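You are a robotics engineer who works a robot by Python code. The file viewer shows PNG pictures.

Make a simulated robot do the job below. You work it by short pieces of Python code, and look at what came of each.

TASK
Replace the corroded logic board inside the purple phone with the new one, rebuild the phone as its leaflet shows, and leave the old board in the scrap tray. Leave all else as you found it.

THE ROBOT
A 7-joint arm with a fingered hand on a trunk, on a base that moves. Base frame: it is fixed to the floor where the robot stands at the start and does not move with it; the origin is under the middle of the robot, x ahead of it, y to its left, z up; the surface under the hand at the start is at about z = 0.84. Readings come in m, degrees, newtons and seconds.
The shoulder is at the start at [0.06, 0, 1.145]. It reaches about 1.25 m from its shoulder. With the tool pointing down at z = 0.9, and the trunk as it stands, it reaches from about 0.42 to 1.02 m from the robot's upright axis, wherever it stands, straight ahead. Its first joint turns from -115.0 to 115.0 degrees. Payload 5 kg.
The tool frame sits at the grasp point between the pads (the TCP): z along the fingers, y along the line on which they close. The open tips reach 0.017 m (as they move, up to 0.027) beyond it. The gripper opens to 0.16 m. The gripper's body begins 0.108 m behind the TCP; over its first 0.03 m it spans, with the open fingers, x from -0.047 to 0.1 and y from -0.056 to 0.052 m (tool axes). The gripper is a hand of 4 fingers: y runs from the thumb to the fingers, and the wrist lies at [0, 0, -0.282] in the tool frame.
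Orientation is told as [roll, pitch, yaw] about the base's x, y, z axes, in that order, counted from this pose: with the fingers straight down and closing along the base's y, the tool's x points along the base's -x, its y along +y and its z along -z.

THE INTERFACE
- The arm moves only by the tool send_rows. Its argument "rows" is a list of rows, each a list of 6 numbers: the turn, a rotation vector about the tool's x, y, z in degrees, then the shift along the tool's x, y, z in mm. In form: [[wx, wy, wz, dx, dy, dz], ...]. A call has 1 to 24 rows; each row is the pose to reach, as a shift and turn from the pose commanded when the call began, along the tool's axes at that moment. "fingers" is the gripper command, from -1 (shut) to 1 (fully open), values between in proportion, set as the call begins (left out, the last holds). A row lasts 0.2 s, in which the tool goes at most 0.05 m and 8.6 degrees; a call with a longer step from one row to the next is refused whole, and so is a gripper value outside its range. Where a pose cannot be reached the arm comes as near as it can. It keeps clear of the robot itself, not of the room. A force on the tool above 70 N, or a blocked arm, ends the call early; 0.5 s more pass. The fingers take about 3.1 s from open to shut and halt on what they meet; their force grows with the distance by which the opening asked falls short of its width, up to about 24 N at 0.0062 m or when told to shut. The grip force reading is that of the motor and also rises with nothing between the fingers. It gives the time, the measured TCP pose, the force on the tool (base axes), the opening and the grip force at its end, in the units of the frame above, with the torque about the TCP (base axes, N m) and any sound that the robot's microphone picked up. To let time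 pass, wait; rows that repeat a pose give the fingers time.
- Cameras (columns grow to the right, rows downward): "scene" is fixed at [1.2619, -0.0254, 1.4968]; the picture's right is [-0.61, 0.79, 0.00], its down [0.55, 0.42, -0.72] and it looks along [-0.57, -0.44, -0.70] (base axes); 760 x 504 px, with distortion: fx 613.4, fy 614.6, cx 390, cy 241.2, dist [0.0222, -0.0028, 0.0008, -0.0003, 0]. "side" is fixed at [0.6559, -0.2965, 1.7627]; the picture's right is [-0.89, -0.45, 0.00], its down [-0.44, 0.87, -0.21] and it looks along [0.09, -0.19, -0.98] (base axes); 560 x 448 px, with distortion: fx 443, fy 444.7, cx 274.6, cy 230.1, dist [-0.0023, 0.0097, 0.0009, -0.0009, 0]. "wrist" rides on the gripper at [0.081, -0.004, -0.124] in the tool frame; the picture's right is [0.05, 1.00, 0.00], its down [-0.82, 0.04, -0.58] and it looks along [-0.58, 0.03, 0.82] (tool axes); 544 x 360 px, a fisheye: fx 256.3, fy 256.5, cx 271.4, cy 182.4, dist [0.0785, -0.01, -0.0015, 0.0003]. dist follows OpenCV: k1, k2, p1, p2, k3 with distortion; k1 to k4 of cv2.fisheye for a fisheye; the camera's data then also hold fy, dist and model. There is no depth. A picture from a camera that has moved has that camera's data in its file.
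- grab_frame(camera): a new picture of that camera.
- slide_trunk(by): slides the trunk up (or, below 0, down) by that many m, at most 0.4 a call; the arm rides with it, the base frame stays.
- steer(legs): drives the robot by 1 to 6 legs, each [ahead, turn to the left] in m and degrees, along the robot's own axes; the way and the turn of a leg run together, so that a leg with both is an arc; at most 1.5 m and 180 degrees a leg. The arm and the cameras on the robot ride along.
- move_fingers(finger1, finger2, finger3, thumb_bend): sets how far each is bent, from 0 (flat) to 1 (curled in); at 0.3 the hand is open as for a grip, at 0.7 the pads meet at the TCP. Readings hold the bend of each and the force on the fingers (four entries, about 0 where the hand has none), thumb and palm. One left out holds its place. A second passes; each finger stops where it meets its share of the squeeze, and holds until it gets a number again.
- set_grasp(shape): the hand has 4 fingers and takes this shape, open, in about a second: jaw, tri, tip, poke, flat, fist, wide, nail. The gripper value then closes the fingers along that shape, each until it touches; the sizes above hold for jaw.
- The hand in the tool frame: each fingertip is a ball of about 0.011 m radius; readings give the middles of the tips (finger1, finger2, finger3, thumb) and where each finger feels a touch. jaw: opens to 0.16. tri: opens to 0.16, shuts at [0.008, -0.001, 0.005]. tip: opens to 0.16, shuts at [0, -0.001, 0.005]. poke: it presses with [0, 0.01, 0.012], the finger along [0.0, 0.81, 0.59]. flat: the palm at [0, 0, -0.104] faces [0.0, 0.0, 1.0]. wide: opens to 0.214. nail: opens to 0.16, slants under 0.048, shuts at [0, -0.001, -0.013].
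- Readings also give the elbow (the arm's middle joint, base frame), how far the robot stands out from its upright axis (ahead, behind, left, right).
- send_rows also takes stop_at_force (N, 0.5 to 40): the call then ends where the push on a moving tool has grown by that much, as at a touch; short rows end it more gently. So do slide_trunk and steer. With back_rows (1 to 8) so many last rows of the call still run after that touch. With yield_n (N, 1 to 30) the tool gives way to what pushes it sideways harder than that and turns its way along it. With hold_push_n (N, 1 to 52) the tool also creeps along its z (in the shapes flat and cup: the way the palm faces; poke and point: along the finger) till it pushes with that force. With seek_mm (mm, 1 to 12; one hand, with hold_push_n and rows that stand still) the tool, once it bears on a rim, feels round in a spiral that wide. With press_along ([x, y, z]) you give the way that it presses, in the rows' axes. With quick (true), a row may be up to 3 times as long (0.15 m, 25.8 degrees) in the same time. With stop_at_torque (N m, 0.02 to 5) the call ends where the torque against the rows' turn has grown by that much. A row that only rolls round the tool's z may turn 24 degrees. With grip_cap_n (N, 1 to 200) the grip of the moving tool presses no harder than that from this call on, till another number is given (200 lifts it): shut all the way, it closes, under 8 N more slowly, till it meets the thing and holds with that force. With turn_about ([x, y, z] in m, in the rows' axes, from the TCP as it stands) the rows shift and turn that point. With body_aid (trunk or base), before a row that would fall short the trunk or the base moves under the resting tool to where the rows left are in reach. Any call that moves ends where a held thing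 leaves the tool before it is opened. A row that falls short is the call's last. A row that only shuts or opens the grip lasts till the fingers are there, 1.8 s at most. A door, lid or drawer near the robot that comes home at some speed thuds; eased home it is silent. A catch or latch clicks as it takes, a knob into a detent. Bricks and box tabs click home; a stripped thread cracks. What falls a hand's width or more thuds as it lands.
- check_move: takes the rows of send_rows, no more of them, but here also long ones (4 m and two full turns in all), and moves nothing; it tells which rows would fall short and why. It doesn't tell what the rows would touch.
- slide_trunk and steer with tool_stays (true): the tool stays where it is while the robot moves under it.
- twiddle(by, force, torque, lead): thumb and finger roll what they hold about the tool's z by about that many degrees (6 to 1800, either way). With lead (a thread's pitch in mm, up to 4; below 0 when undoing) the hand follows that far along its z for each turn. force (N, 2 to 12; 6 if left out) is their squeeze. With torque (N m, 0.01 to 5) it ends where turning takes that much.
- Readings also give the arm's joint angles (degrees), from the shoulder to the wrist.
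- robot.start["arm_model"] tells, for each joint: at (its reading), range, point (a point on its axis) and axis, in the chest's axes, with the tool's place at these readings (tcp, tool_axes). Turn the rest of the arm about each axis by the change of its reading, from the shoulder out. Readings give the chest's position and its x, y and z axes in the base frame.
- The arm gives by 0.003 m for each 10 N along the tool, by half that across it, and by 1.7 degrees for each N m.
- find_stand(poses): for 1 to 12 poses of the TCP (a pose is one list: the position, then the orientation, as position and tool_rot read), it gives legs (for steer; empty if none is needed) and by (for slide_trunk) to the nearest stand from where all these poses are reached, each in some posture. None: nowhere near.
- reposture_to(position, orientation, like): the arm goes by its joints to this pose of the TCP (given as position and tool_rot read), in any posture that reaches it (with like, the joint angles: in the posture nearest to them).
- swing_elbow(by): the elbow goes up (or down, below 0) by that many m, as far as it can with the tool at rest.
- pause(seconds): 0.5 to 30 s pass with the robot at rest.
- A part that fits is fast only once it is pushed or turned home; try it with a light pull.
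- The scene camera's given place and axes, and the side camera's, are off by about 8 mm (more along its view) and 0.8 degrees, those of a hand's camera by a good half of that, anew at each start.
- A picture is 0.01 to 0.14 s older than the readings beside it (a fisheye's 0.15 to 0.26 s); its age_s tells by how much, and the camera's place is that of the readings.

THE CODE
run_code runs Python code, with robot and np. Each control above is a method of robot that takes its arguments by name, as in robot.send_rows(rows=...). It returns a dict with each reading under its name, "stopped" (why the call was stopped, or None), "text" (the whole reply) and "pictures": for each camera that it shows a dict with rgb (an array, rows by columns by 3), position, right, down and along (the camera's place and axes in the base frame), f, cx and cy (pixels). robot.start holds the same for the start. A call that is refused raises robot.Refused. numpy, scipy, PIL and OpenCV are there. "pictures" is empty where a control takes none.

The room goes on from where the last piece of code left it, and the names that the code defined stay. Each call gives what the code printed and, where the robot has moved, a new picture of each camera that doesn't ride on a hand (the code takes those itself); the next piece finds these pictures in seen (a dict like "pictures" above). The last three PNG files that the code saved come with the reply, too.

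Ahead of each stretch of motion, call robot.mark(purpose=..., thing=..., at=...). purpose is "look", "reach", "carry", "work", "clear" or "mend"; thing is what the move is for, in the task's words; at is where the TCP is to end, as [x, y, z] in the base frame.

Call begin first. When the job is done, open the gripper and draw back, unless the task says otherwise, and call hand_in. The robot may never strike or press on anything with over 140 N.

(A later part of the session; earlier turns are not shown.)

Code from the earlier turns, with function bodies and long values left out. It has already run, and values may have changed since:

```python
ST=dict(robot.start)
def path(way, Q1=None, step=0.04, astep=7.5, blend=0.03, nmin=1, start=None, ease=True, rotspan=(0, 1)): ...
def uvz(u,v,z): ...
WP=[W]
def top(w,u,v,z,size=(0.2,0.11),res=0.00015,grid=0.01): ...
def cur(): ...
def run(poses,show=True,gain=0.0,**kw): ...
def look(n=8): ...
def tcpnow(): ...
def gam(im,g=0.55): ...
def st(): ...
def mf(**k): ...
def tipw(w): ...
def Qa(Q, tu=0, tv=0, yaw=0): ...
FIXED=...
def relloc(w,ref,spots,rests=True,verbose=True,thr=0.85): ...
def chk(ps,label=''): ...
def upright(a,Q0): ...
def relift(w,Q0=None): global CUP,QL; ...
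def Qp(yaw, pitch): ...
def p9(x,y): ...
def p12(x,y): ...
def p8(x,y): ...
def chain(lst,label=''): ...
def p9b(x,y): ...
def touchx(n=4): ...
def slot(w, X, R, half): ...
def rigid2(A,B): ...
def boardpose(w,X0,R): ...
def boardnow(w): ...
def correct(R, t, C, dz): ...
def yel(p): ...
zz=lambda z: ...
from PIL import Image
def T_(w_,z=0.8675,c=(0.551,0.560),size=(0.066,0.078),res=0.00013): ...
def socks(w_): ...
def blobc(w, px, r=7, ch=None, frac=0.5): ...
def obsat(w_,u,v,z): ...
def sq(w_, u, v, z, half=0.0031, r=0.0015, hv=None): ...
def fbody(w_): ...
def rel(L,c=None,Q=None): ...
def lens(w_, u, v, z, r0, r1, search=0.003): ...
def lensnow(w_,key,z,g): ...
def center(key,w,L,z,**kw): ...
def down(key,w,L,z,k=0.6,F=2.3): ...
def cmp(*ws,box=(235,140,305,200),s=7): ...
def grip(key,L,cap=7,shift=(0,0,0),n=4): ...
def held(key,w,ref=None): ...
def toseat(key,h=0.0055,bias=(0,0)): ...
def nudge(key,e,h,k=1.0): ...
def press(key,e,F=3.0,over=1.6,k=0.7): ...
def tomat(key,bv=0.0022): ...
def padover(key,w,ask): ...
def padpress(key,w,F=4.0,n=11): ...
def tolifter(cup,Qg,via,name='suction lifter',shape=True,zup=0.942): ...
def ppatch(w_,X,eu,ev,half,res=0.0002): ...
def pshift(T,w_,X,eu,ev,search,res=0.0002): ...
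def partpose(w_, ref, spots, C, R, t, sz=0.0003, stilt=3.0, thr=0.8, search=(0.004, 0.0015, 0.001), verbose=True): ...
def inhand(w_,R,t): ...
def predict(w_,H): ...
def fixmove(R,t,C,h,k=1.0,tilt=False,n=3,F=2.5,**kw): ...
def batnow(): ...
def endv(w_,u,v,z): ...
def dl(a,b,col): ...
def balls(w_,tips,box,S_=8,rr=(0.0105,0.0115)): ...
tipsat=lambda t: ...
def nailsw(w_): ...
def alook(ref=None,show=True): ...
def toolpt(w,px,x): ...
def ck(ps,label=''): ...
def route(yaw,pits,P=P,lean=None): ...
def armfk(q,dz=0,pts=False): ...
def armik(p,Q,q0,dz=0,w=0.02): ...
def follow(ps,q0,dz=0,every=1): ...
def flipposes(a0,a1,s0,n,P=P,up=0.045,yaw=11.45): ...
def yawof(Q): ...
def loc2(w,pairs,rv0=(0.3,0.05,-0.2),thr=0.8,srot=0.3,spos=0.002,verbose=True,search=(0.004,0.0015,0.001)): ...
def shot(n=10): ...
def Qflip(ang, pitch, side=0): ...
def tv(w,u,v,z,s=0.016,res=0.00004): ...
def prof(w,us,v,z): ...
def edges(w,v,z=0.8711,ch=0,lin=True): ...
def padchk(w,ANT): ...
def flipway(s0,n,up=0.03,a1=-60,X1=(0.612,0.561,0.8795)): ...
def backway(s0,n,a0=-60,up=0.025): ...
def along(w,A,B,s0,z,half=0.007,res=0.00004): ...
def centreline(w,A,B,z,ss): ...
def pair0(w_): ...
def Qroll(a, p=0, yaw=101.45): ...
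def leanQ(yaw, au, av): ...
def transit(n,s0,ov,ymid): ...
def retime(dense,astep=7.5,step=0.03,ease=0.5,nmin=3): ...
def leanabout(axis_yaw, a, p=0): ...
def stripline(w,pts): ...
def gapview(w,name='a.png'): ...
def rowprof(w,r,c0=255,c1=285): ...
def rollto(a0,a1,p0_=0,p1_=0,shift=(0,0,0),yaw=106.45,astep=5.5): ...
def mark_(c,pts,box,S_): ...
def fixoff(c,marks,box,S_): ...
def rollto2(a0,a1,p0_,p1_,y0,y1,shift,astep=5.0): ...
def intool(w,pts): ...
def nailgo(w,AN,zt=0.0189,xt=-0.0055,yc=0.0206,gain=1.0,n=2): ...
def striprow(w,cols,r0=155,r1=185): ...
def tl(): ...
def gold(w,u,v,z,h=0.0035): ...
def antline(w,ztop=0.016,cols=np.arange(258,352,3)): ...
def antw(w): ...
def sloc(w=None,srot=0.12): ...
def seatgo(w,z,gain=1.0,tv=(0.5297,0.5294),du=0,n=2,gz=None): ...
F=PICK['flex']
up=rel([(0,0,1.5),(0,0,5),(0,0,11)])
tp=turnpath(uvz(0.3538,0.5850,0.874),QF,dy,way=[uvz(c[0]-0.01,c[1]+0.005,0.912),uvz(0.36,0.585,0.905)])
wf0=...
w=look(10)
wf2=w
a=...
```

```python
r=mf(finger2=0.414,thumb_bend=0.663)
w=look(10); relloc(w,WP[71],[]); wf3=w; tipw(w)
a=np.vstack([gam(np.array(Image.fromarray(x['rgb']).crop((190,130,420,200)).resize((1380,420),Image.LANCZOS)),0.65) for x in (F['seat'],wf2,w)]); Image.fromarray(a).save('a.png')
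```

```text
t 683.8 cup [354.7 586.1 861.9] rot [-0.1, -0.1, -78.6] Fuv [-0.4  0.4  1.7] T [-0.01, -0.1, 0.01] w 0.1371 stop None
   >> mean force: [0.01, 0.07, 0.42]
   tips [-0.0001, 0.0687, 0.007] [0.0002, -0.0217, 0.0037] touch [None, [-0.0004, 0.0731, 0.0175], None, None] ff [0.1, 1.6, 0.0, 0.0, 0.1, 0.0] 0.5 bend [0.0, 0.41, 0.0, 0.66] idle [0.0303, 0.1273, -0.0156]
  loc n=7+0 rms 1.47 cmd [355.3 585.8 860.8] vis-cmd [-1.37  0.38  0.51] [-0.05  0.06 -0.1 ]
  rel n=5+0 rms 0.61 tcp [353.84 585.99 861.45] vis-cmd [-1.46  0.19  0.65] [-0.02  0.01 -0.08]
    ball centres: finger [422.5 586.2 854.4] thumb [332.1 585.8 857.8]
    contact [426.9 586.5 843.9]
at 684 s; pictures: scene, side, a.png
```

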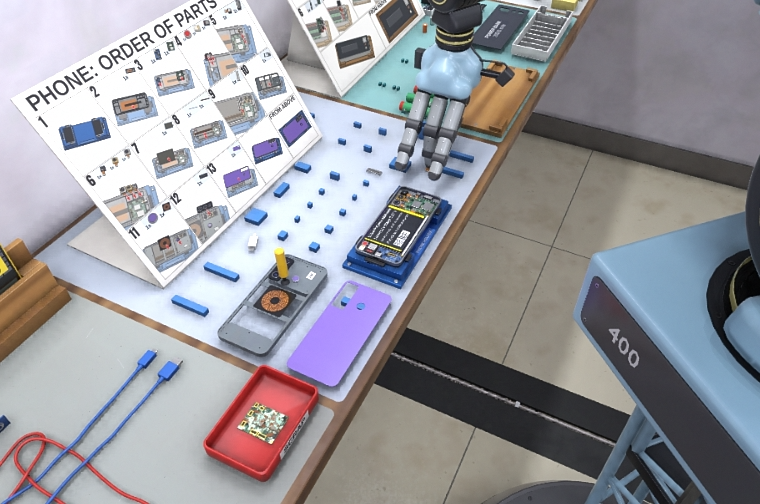

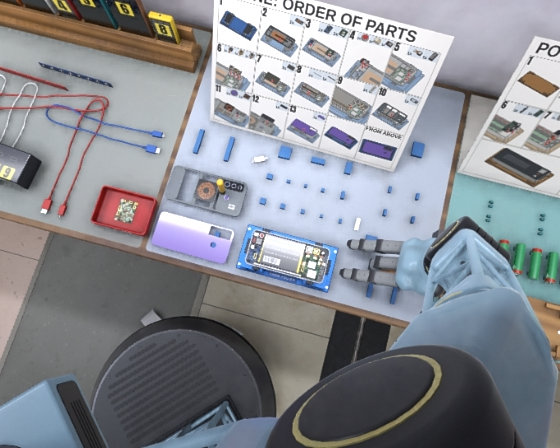

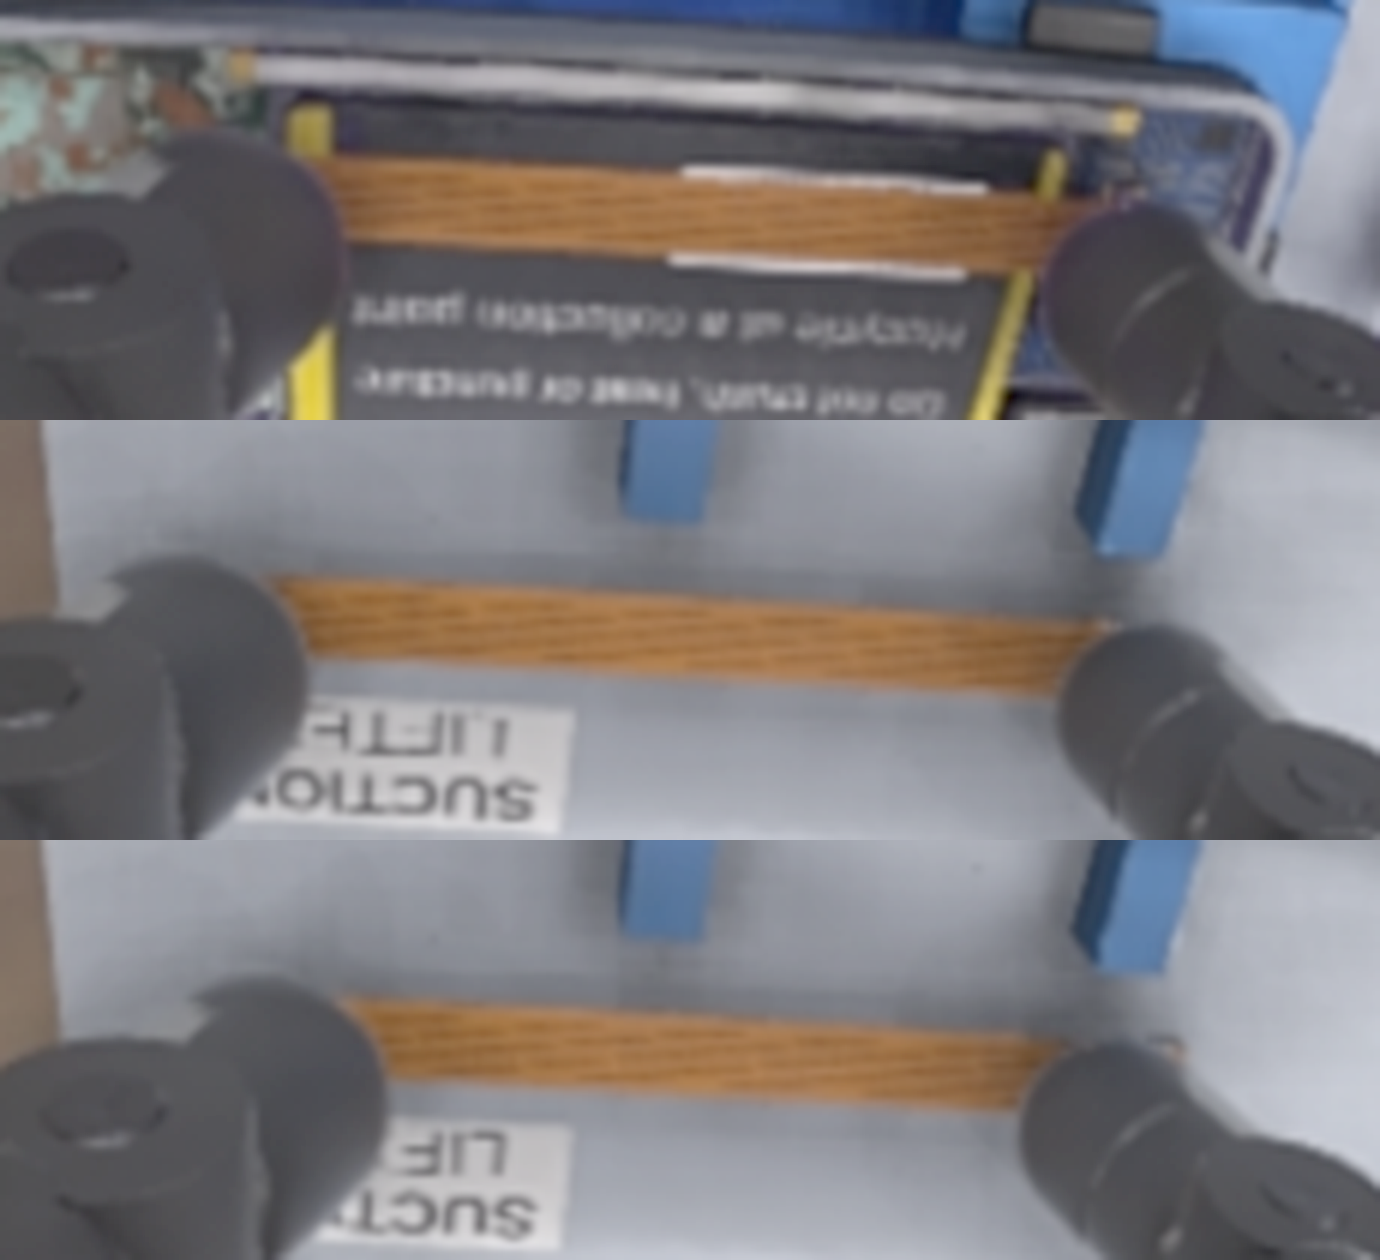

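```python
c=tcpnow(); robot.mark(purpose='mend',thing='flex cable',at=list(uvz(c[0]+0.005,c[1],0.8598)))
run(rel([(0,0,1.2),(0,0,2.4)])); st()
r=mf(finger2=0.388,thumb_bend=0.622)
w=look(10); relloc(w,WP[71],[]); wf4=w; tipw(w)
Image.fromarray(np.vstack([gam(top(x,0.378,0.587,0.8445,size=(0.13,0.03),res=0.00009),0.7) for x in (wf0,wf2,wf3,w)])).save('a.png')
```

```text
t 684.6 cup [354.1 585.9 863.8] rot [-0.1, -0.1, -78.6] Fuv [-0.1 -0.2 -0.3] T [-0.01, 0.0, -0.02] w 0.1371 stop None
   meas-cmd [-1.2  0.1  0.6]
   tips [0.0003, 0.0689, 0.0064] [0.0002, -0.0217, 0.0037] touch None ff [0.1, 0.0, 0.2, 0.1, 0.1, 0.0] 0.1 bend [0.0, 0.41, 0.0, 0.66] idle [0.0303, 0.1273, -0.0156]
t 685.4 cup [354.  585.8 863.7] rot [-0.1, -0.1, -78.6] Fuv [ 0.5 -0.1 -0.6] T [0.05, 0.0, 0.02] w 0.1442 stop None
   >> mean force: [0.1, 0.01, 0.18]
   tips [-0.0002, 0.074, 0.0054] [0.0001, -0.0286, 0.0043] touch None ff [0.0, 0.0, 0.0, 0.1, 0.1, 0.0] 0.1 bend [0.0, 0.38, 0.0, 0.62] idle [0.0303, 0.1273, -0.0156]
  loc n=8+0 rms 1.71 cmd [355.3 585.8 863.2] vis-cmd [-1.58  0.31  0.03] [-0.09  0.02 -0.17]
  rel n=6+0 rms 0.36 tcp [353.66 586.14 863.31] vis-cmd [-1.64  0.34  0.11] [-0.07  0.04 -0.14]
    ball centres: finger [427.6 586.5 857.8] thumb [325.1 586.  859. ]
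at 685 s; pictures: scene, side, a.png
```

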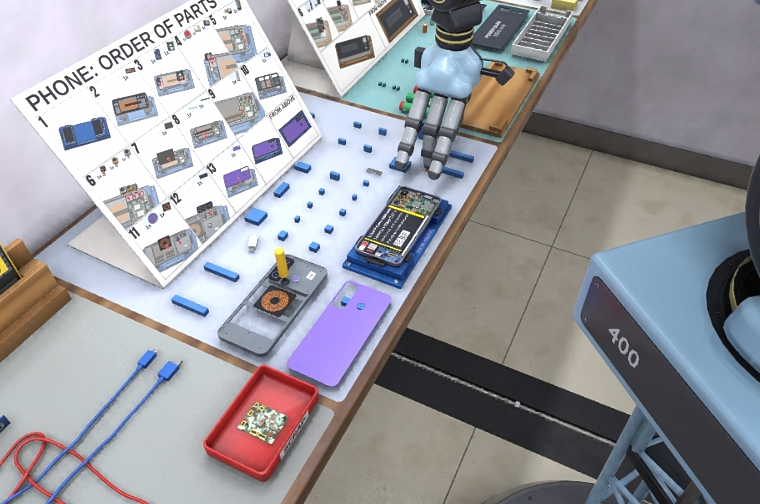

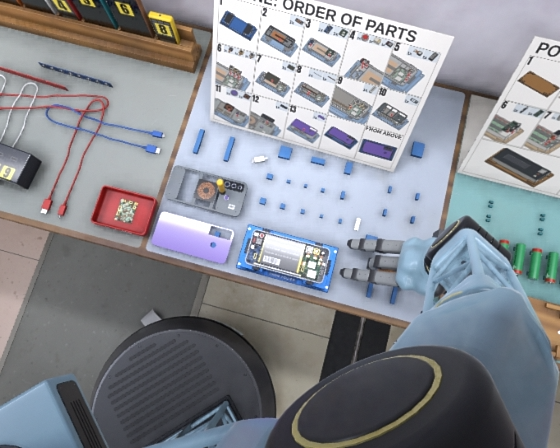

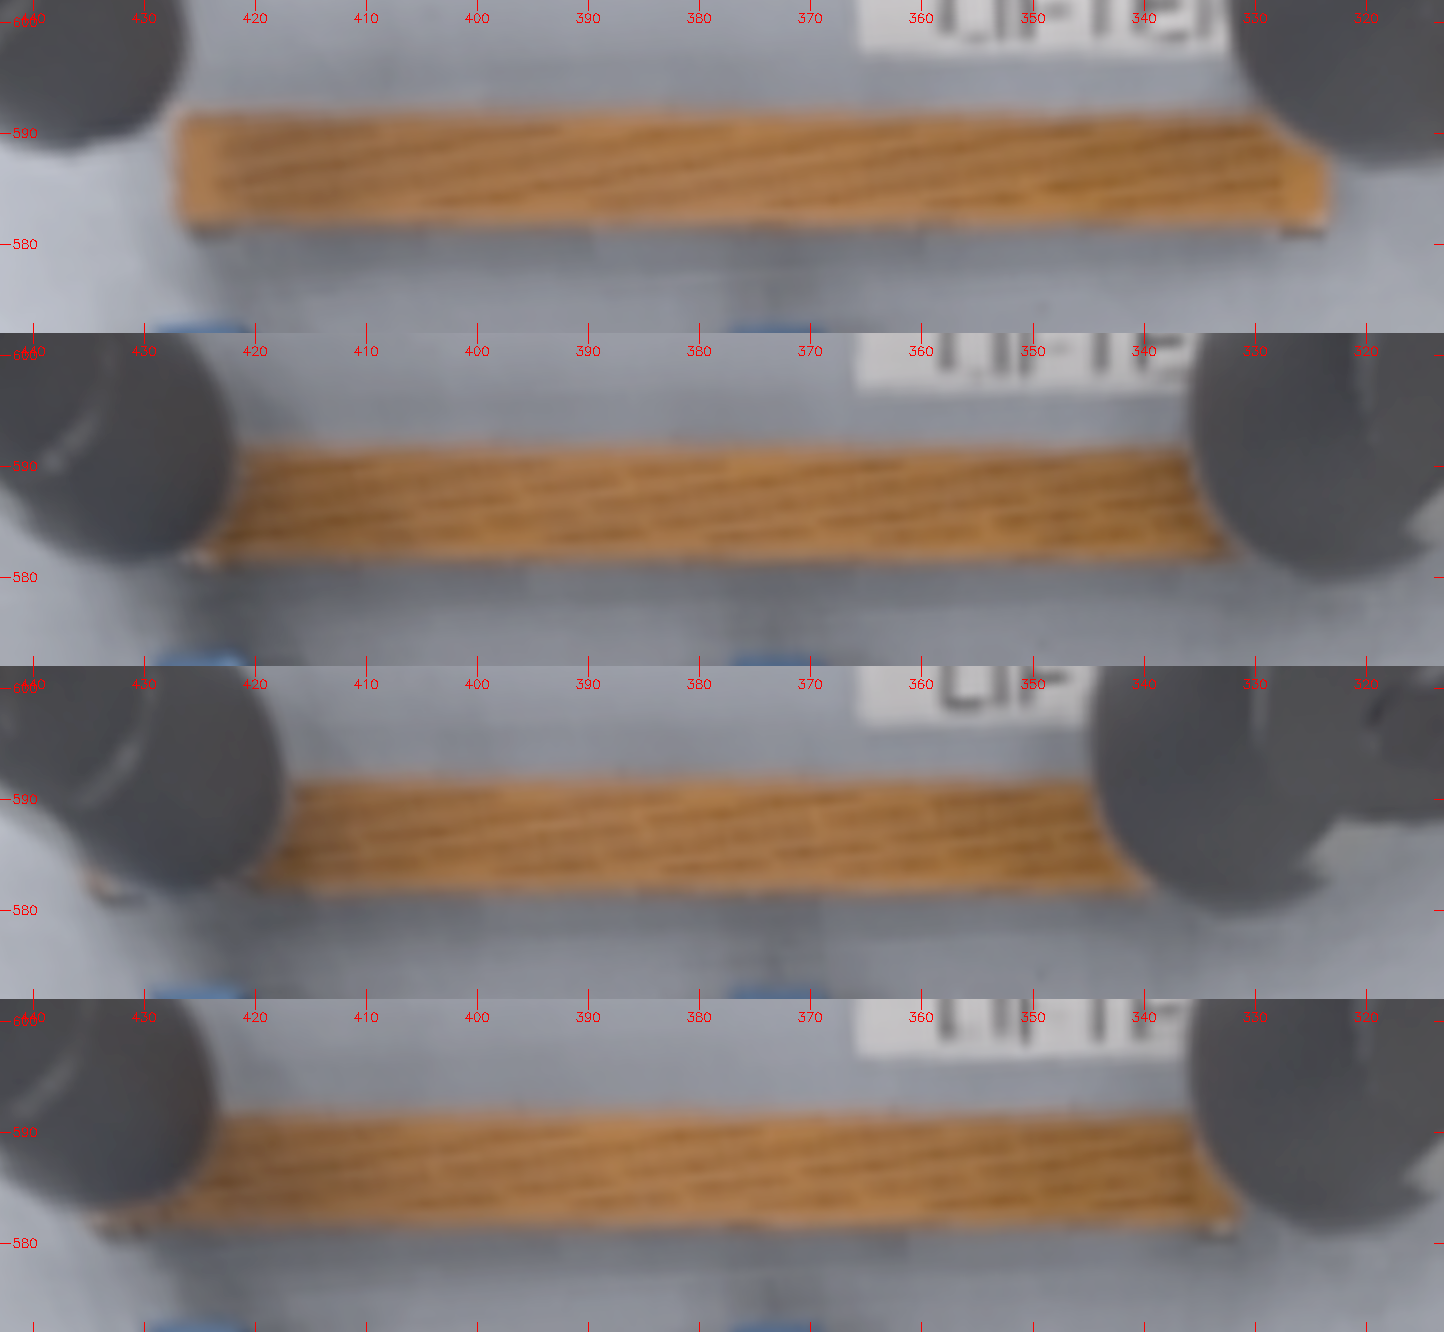

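```python
Qn=Qa(cur()[1],tu=-0.25)
run(rel([(2.5,0.3,0),(4.7,0.5,-0.4),(4.7,0.5,-1.8),(4.7,0.5,-3.0),(4.7,0.5,-3.7),(4.7,0.5,-3.7),(4.7,0.5,-3.7)],Q=Qn),stop_at_force=2.5); st()
w=look(10); relloc(w,WP[71],[]); wf5=w; tipw(w)
print(intool(w,[(0.3313,0.5867,0.8445),(0.4351,0.5867,0.8445)]))
a=np.vstack([gam(np.array(Image.fromarray(x['rgb']).crop((190,130,420,200)).resize((1380,420),Image.LANCZOS)),0.65) for x in (WP[66],WP[67],w)]); Image.fromarray(a).save('a.png')
```

```text
t 687.0 cup [358.6 585.5 860.5] rot [-0.1, 0.0, -78.6] Fuv [0.4 0.8 0.2] T [0.01, 0.03, 0.02] w 0.1442 stop None
   >> mean force: [-0.27, 0.32, -0.19]
   meas-cmd [-1.4 -0.8  1. ]
   tips [-0.0002, 0.074, 0.0054] [0.0001, -0.0286, 0.0043] touch None ff [0.0, 0.0, 0.0, 0.0, 0.1, 0.1] 0.0 bend [0.0, 0.38, 0.0, 0.62] idle [0.0303, 0.1273, -0.0156]
  loc n=8+0 rms 2.50 cmd [360.  586.3 859.5] vis-cmd [-0.77  1.17  0.78] [-0.02 -0.23 -0.11]
  rel n=6+0 rms 0.32 tcp [359.14 587.35 860.47] vis-cmd [-0.86  1.05  0.97] [ 0.   -0.22 -0.08]
    ball centres: finger [433.1 587.6 855. ] thumb [330.5 587.2 856.2]
[array([  0.62, -27.83,  15.99]), array([ 0.76, 75.97, 15.93])]
at 687 s; pictures: scene, side, a.png
```

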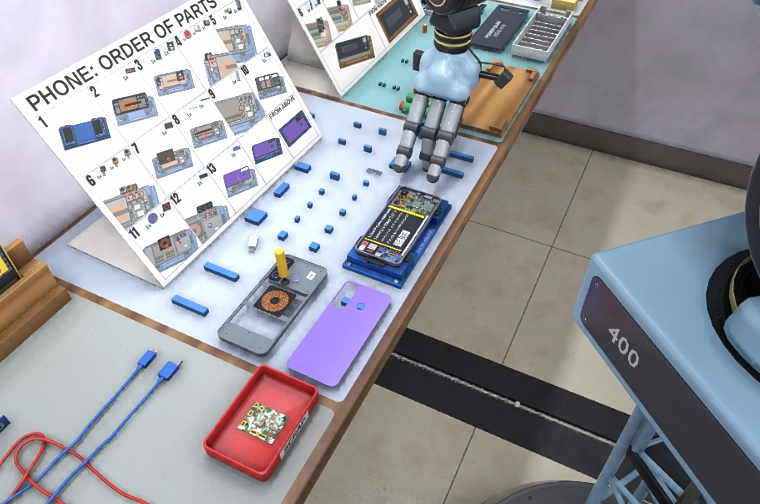

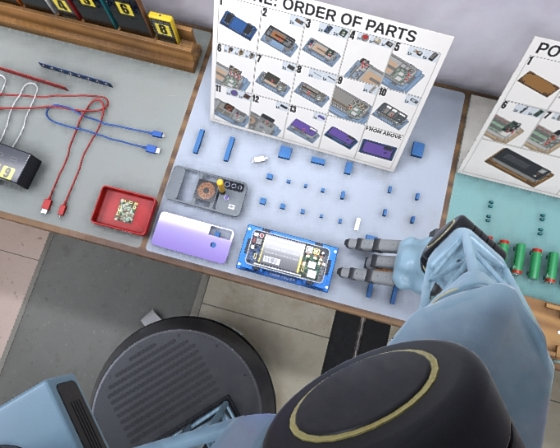

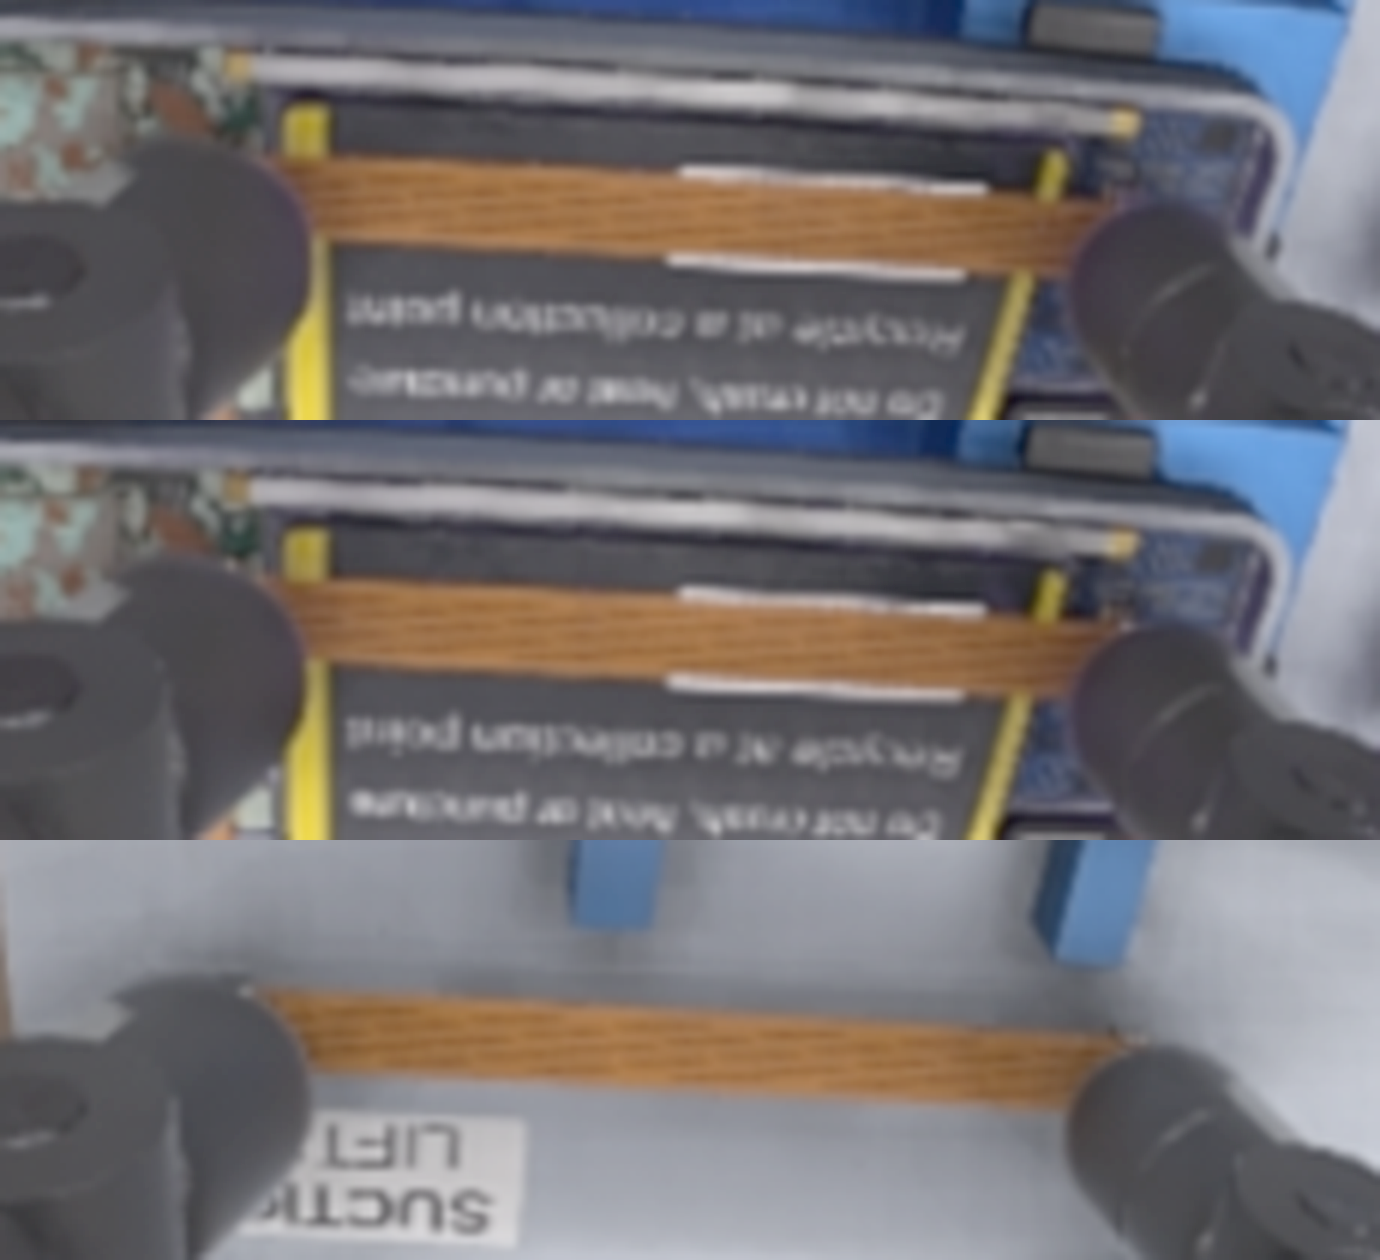

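```python
run(rel([(0,-0.1,-0.6),(0,-0.2,-1.1),(0,-0.2,-1.1),(0,-0.2,-1.1)]),stop_at_force=2.5); st()
w=look(10); relloc(w,WP[71],[]); wf6=w; tipw(w)
print(intool(w,[(0.3313,0.5867,0.8445),(0.4351,0.5867,0.8445)]))
```

```text
t 688.1 cup [358.4 586.4 860. ] rot [0.0, -0.1, -78.6] Fuv [0.4 0.5 2.1] T [-0.02, -0.01, -0.03] w 0.1441 stop None
   >> mean force: [-0.09, -0.1, 1.37]
   meas-cmd [-1.6  0.2  1. ]
   tips [0.0004, 0.0752, 0.0069] [0.0001, -0.0286, 0.0043] touch [None, [-0.0009, 0.0758, 0.0159], None, [0.0001, -0.0283, 0.0161]] ff [0.0, 0.6, 0.1, 0.0, 1.2, 0.0] 1.0 bend [0.0, 0.38, 0.0, 0.62] idle [0.0303, 0.1273, -0.0156]
  loc n=8+0 rms 2.08 cmd [360.  586.1 858.4] vis-cmd [-1.12  0.36  1.18] [ 0.03 -0.18 -0.15]
  rel n=6+0 rms 0.52 tcp [358.77 586.52 859.57] vis-cmd [-1.23  0.42  1.17] [ 0.03 -0.17 -0.1 ]
    ball centres: finger [434.  586.3 852.6] thumb [330.2 586.4 855.3]
    contact [434.5 587.6 843.6]
    contact [330.4 586.4 843.5]
[array([ -0.23, -27.44,  15.11]), array([-0.04, 76.36, 14.97])]
at 688 s; pictures: scene, side
```

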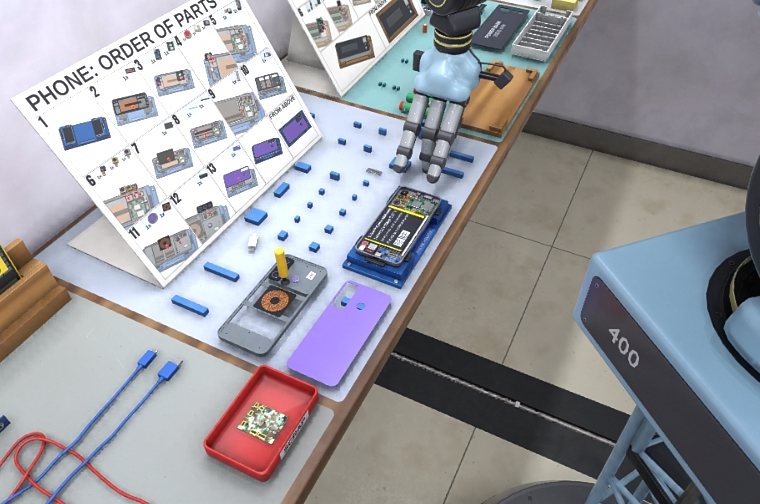

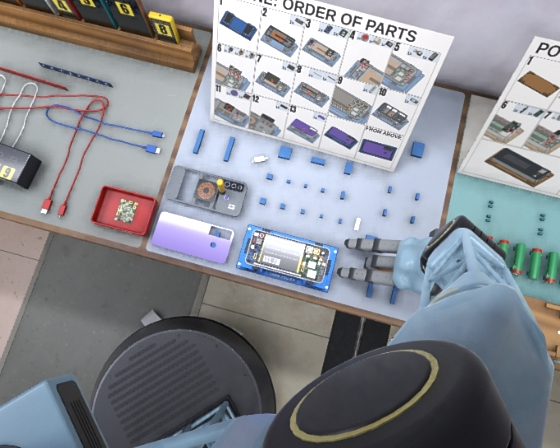

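```python
robot.mark(purpose='reach',thing='flex cable',at=list(cur()[0]))
r=mf(finger2=0.413,thumb_bend=0.666)
w=look(10); relloc(w,WP[71],[]); wf7=w; tipw(w)
a=np.vstack([gam(np.array(Image.fromarray(x['rgb']).crop((190,130,420,200)).resize((1380,420),Image.LANCZOS)),0.65) for x in (F['seat'],wf6,w)]); Image.fromarray(a).save('a.png')
```

```text
t 689.1 cup [359.1 586.6 860.3] rot [-0.3, 0.0, -78.7] Fuv [ 0.  -1.5  3.7] T [-0.04, 0.13, 0.0] w 0.137 stop None
   >> mean force: [-0.93, 0.05, 3.33]
   tips [-0.0008, 0.0749, 0.0059] [-0.0002, -0.0217, 0.005] touch [None, [0.0006, 0.0804, 0.017], None, [0.0, -0.0221, 0.0193]] ff [0.0, 5.2, 0.1, 0.0, 7.2, 0.0] 5.7 bend [0.0, 0.38, 0.0, 0.67] idle [0.0303, 0.1273, -0.0156]
  loc n=8+0 rms 1.82 cmd [360.  586.1 858.4] vis-cmd [-1.64  0.53  1.81] [-0.07 -0.04 -0.15]
  rel n=6+0 rms 0.34 tcp [358.31 586.54 860.29] vis-cmd [-1.69  0.44  1.89] [-0.06 -0.02 -0.13]
    ball centres: finger [433.2 587.5 854.1] thumb [336.6 586.7 855.4]
    contact [438.6 586.1 842.9]
    contact [336.1 586.5 841.1]
at 689 s; pictures: scene, side, a.png
```

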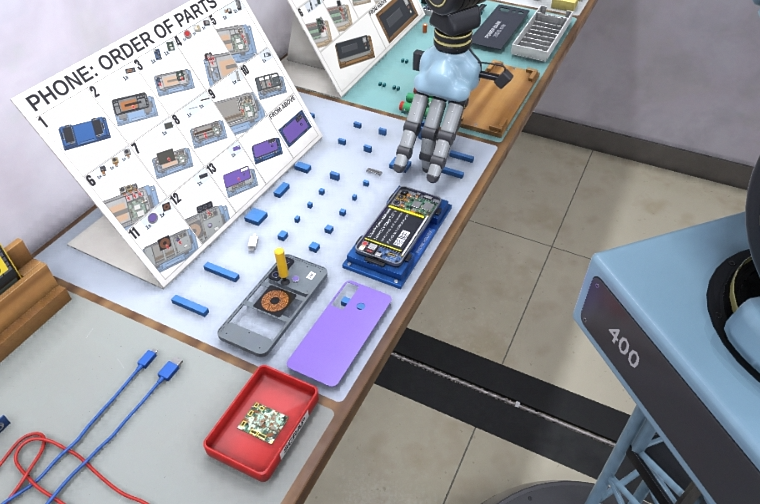

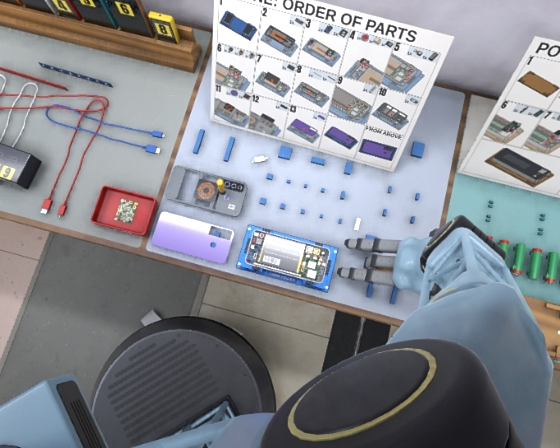

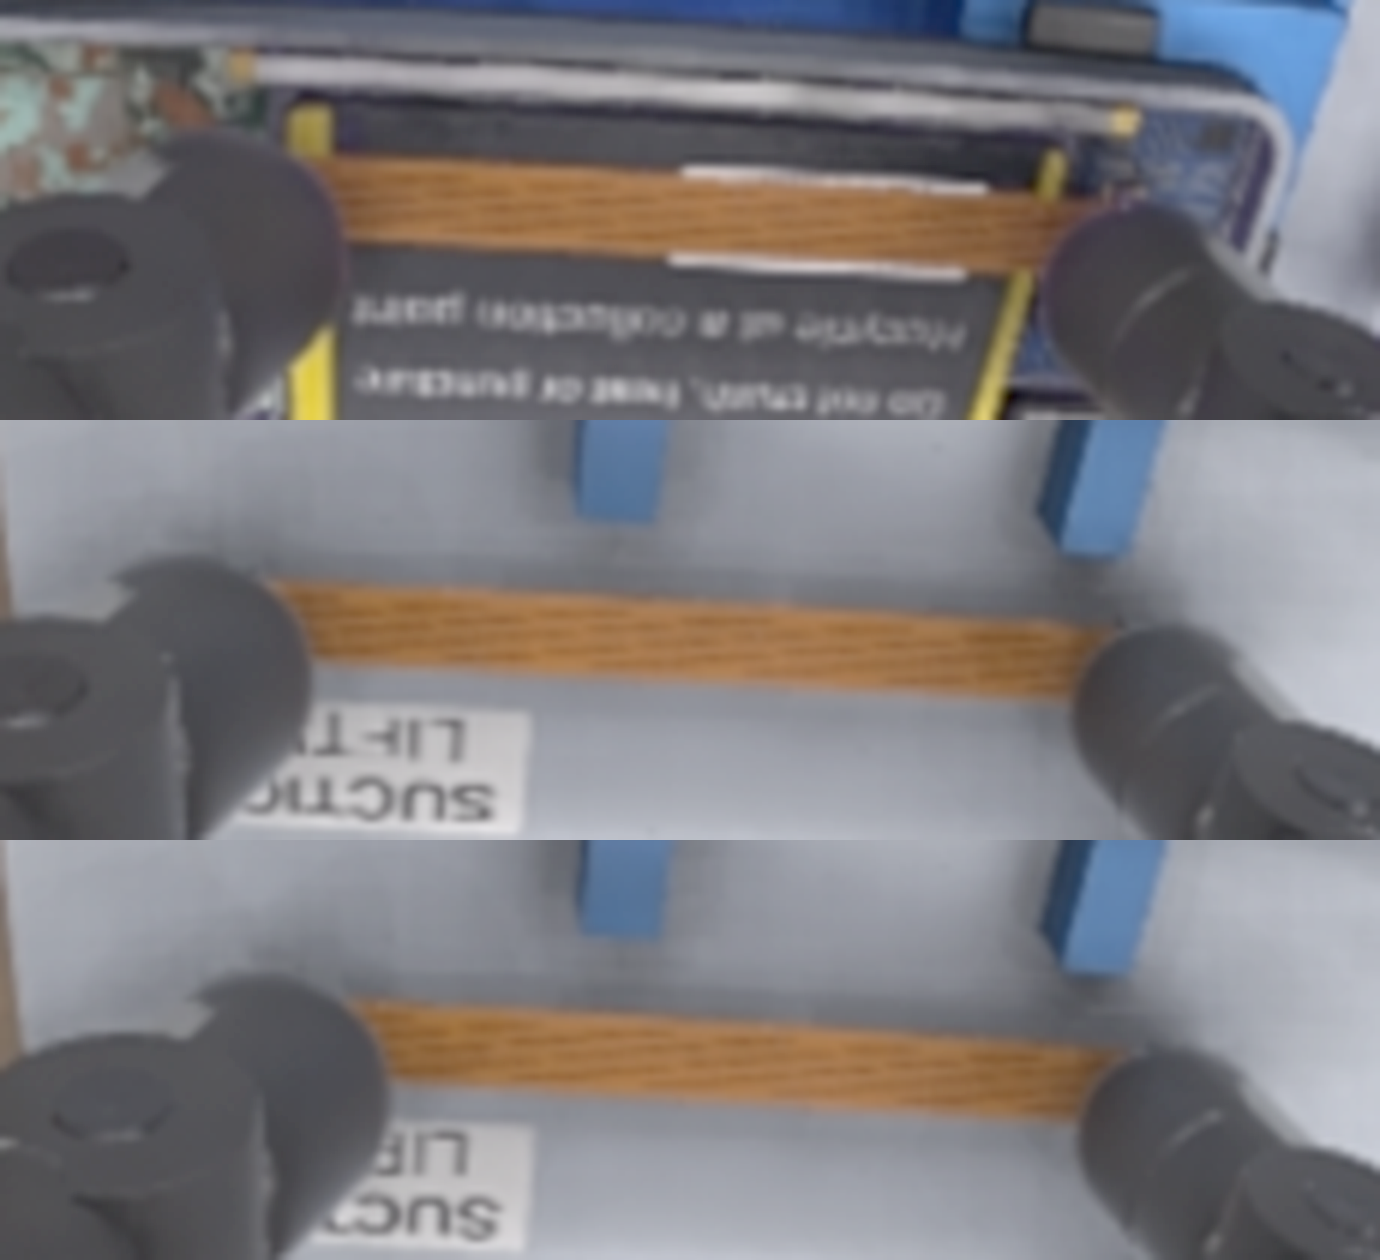

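```python
robot.mark(purpose='carry',thing='flex cable',at=list(uvz(0.592,0.544,0.887)))
run(rel([(0,0,1.2),(0,0,3),(0,0,7),(0,0,13),(0,0,13),(0,0,13)])); st()
w=look(10); relloc(w,WP[71],[]); wf8=w; tipw(w)
a=np.vstack([gam(np.array(Image.fromarray(x['rgb']).crop((190,130,420,200)).resize((1380,420),Image.LANCZOS)),0.65) for x in (F['up'],wf7,w)]); Image.fromarray(a).save('a.png')
```

```text
t 690.4 cup [359.6 587.  871.5] rot [-0.2, -0.2, -78.5] Fuv [-1.1 -0.3 -0.3] T [-0.03, 0.03, -0.05] w 0.1379 stop None
   >> mean force: [0.22, 0.26, 0.13]
   meas-cmd [-0.4  0.9  0.1]
   tips [0.0009, 0.0734, 0.006] [0.0007, -0.0222, 0.0065] touch [None, [-0.0002, 0.0793, 0.0171], None, [0.0001, -0.0235, 0.0197]] ff [0.0, 5.2, 0.1, 0.0, 6.0, 0.0] 5.3 bend [0.0, 0.38, 0.0, 0.67] idle [0.0303, 0.1273, -0.0156]
  loc n=8+0 rms 2.84 cmd [360.  586.1 871.4] vis-cmd [-0.5  -0.57  0.44] [-0.14 -0.22 -0.15]
  rel n=8+0 rms 0.63 tcp [359.64 586.67 871.41] vis-cmd [-0.36  0.57  0.01] [-0.09 -0.19 -0.11]
    ball centres: finger [433.  585.9 865.3] thumb [337.4 585.9 864.9]
    contact [438.9 587.1 854.2]
    contact [336.1 586.6 851.7]
at 690 s; pictures: scene, side, a.png
```

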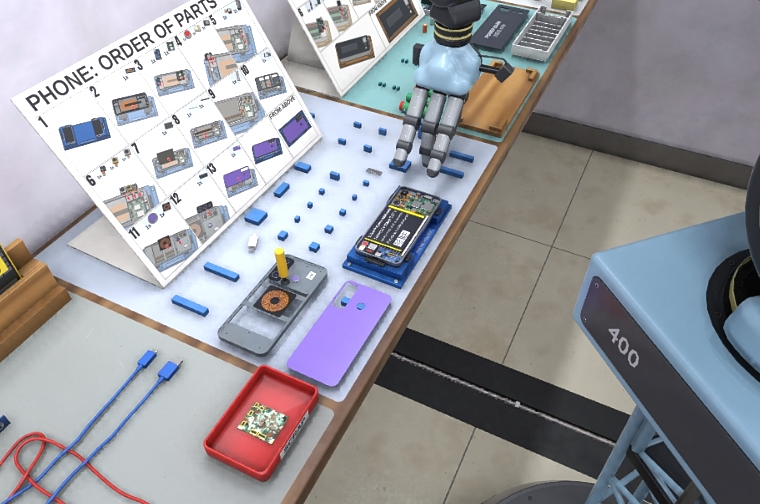

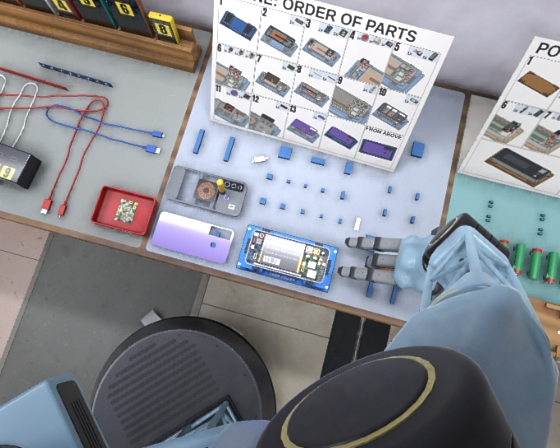

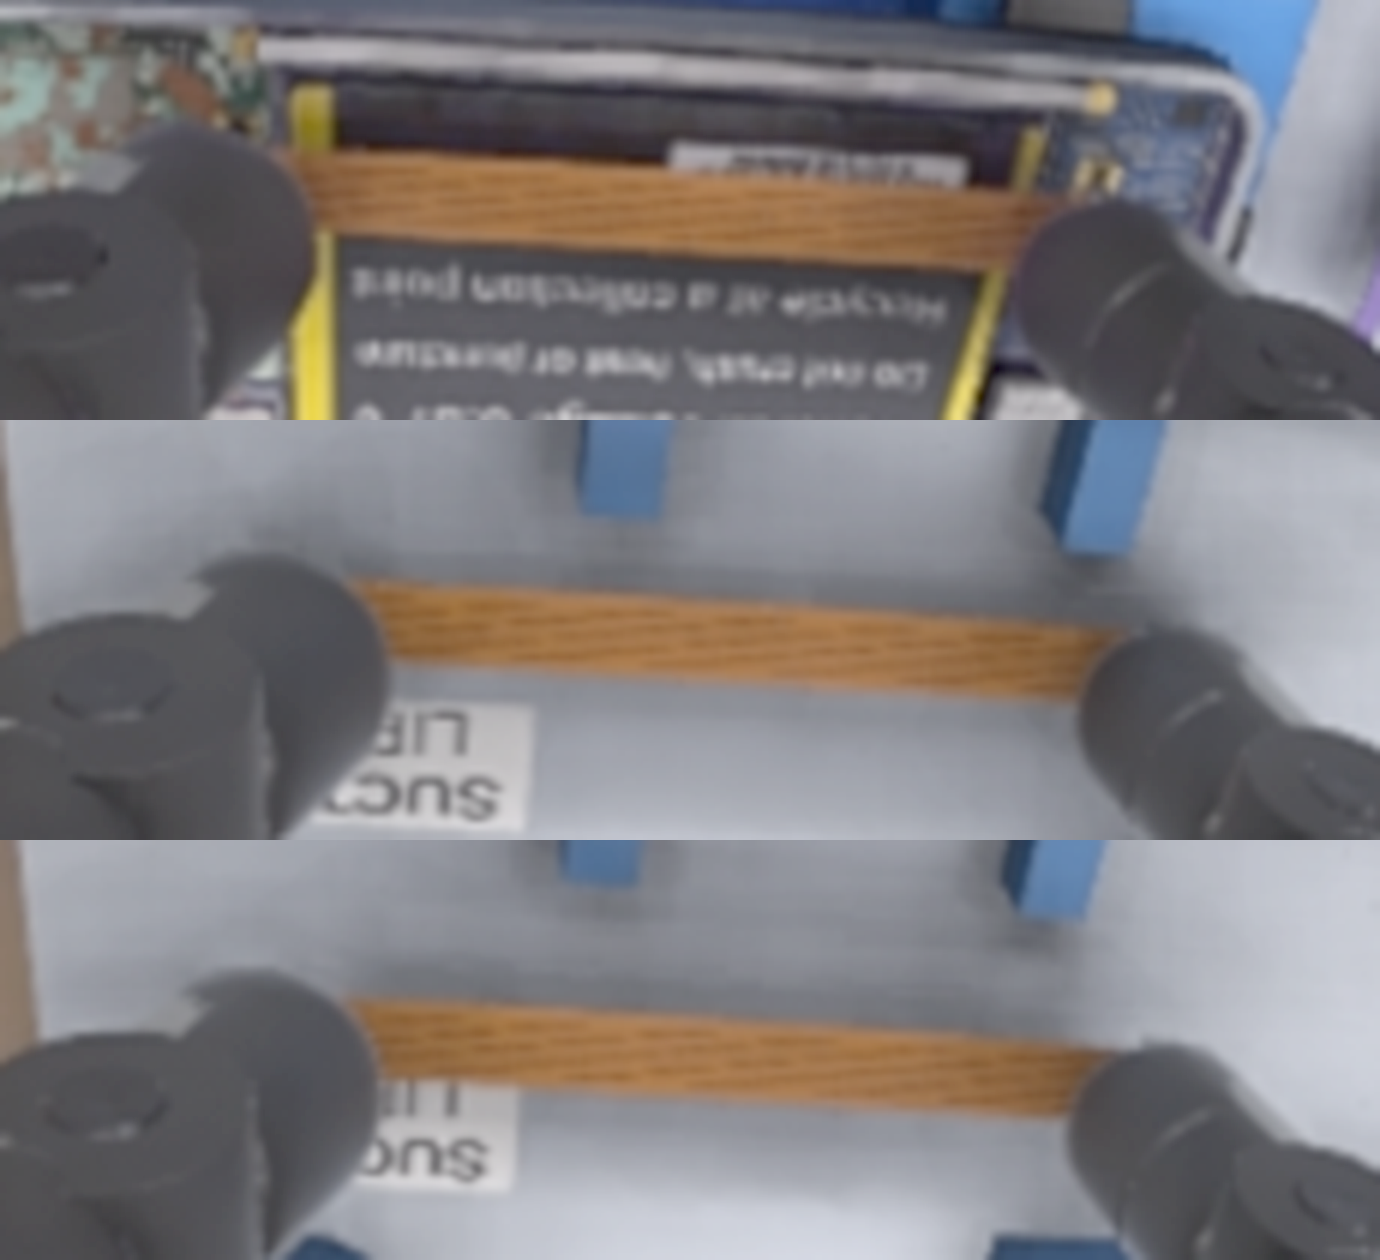

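```python
c=tcpnow()
ps=path([uvz(c[0]+0.004,c[1]-0.001,0.902),uvz(0.583,0.5445,0.902),uvz(0.5885,0.5435,0.8925)],step=0.025,blend=0.02)
chk(ps); run(ps+ps[-1:]*2); st()
w=look(12); relloc(w,F['up'],FIXED); wf9=w; tipw(w)
a=np.vstack([gam(np.array(Image.fromarray(x['rgb']).crop((190,130,420,200)).resize((1380,420),Image.LANCZOS)),0.65) for x in (F['seat'],F['up'],w)]); Image.fromarray(a).save('a.png')
Image.fromarray(gam(w['rgb'],0.7)).resize((1088,720),Image.LANCZOS).save('b.png')
```

```text
every row is in reach
t 694.3 cup [588.1 543.6 892.2] rot [-0.2, -0.1, -78.5] Fuv [-0.3  0.3 -0.2] T [-0.04, 0.01, -0.03] w 0.1379 stop None
   >> mean force: [-0.02, -0.02, -0.16]
   meas-cmd [-0.4  0.1 -0.3]
   tips [0.0009, 0.0734, 0.006] [0.0007, -0.0222, 0.0065] touch [None, [0.0001, 0.0792, 0.0165], None, [0.0, -0.0239, 0.0198]] ff [0.0, 5.2, 0.0, 0.0, 5.5, 0.0] 5.2 bend [0.0, 0.38, 0.0, 0.67] idle [0.0303, 0.1273, -0.0156]
  loc n=12+0 rms 0.61 cmd [588.5 543.5 892.5] vis-cmd [-0.47  0.8  -0.16] [-0.02 -0.25 -0.13]
  rel n=12+16 rms 2.11 tcp [588.25 544.5  892.39] vis-cmd [-0.25  1.   -0.11] [ 0.03 -0.19 -0.2 ]
    ball centres: finger [661.6 543.9 886.3] thumb [566.  543.7 885.9]
    contact [667.4 544.7 875.8]
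    contact [564.3 544.4 872.6]
at 694 s; pictures: scene, side, a.png, b.png
```

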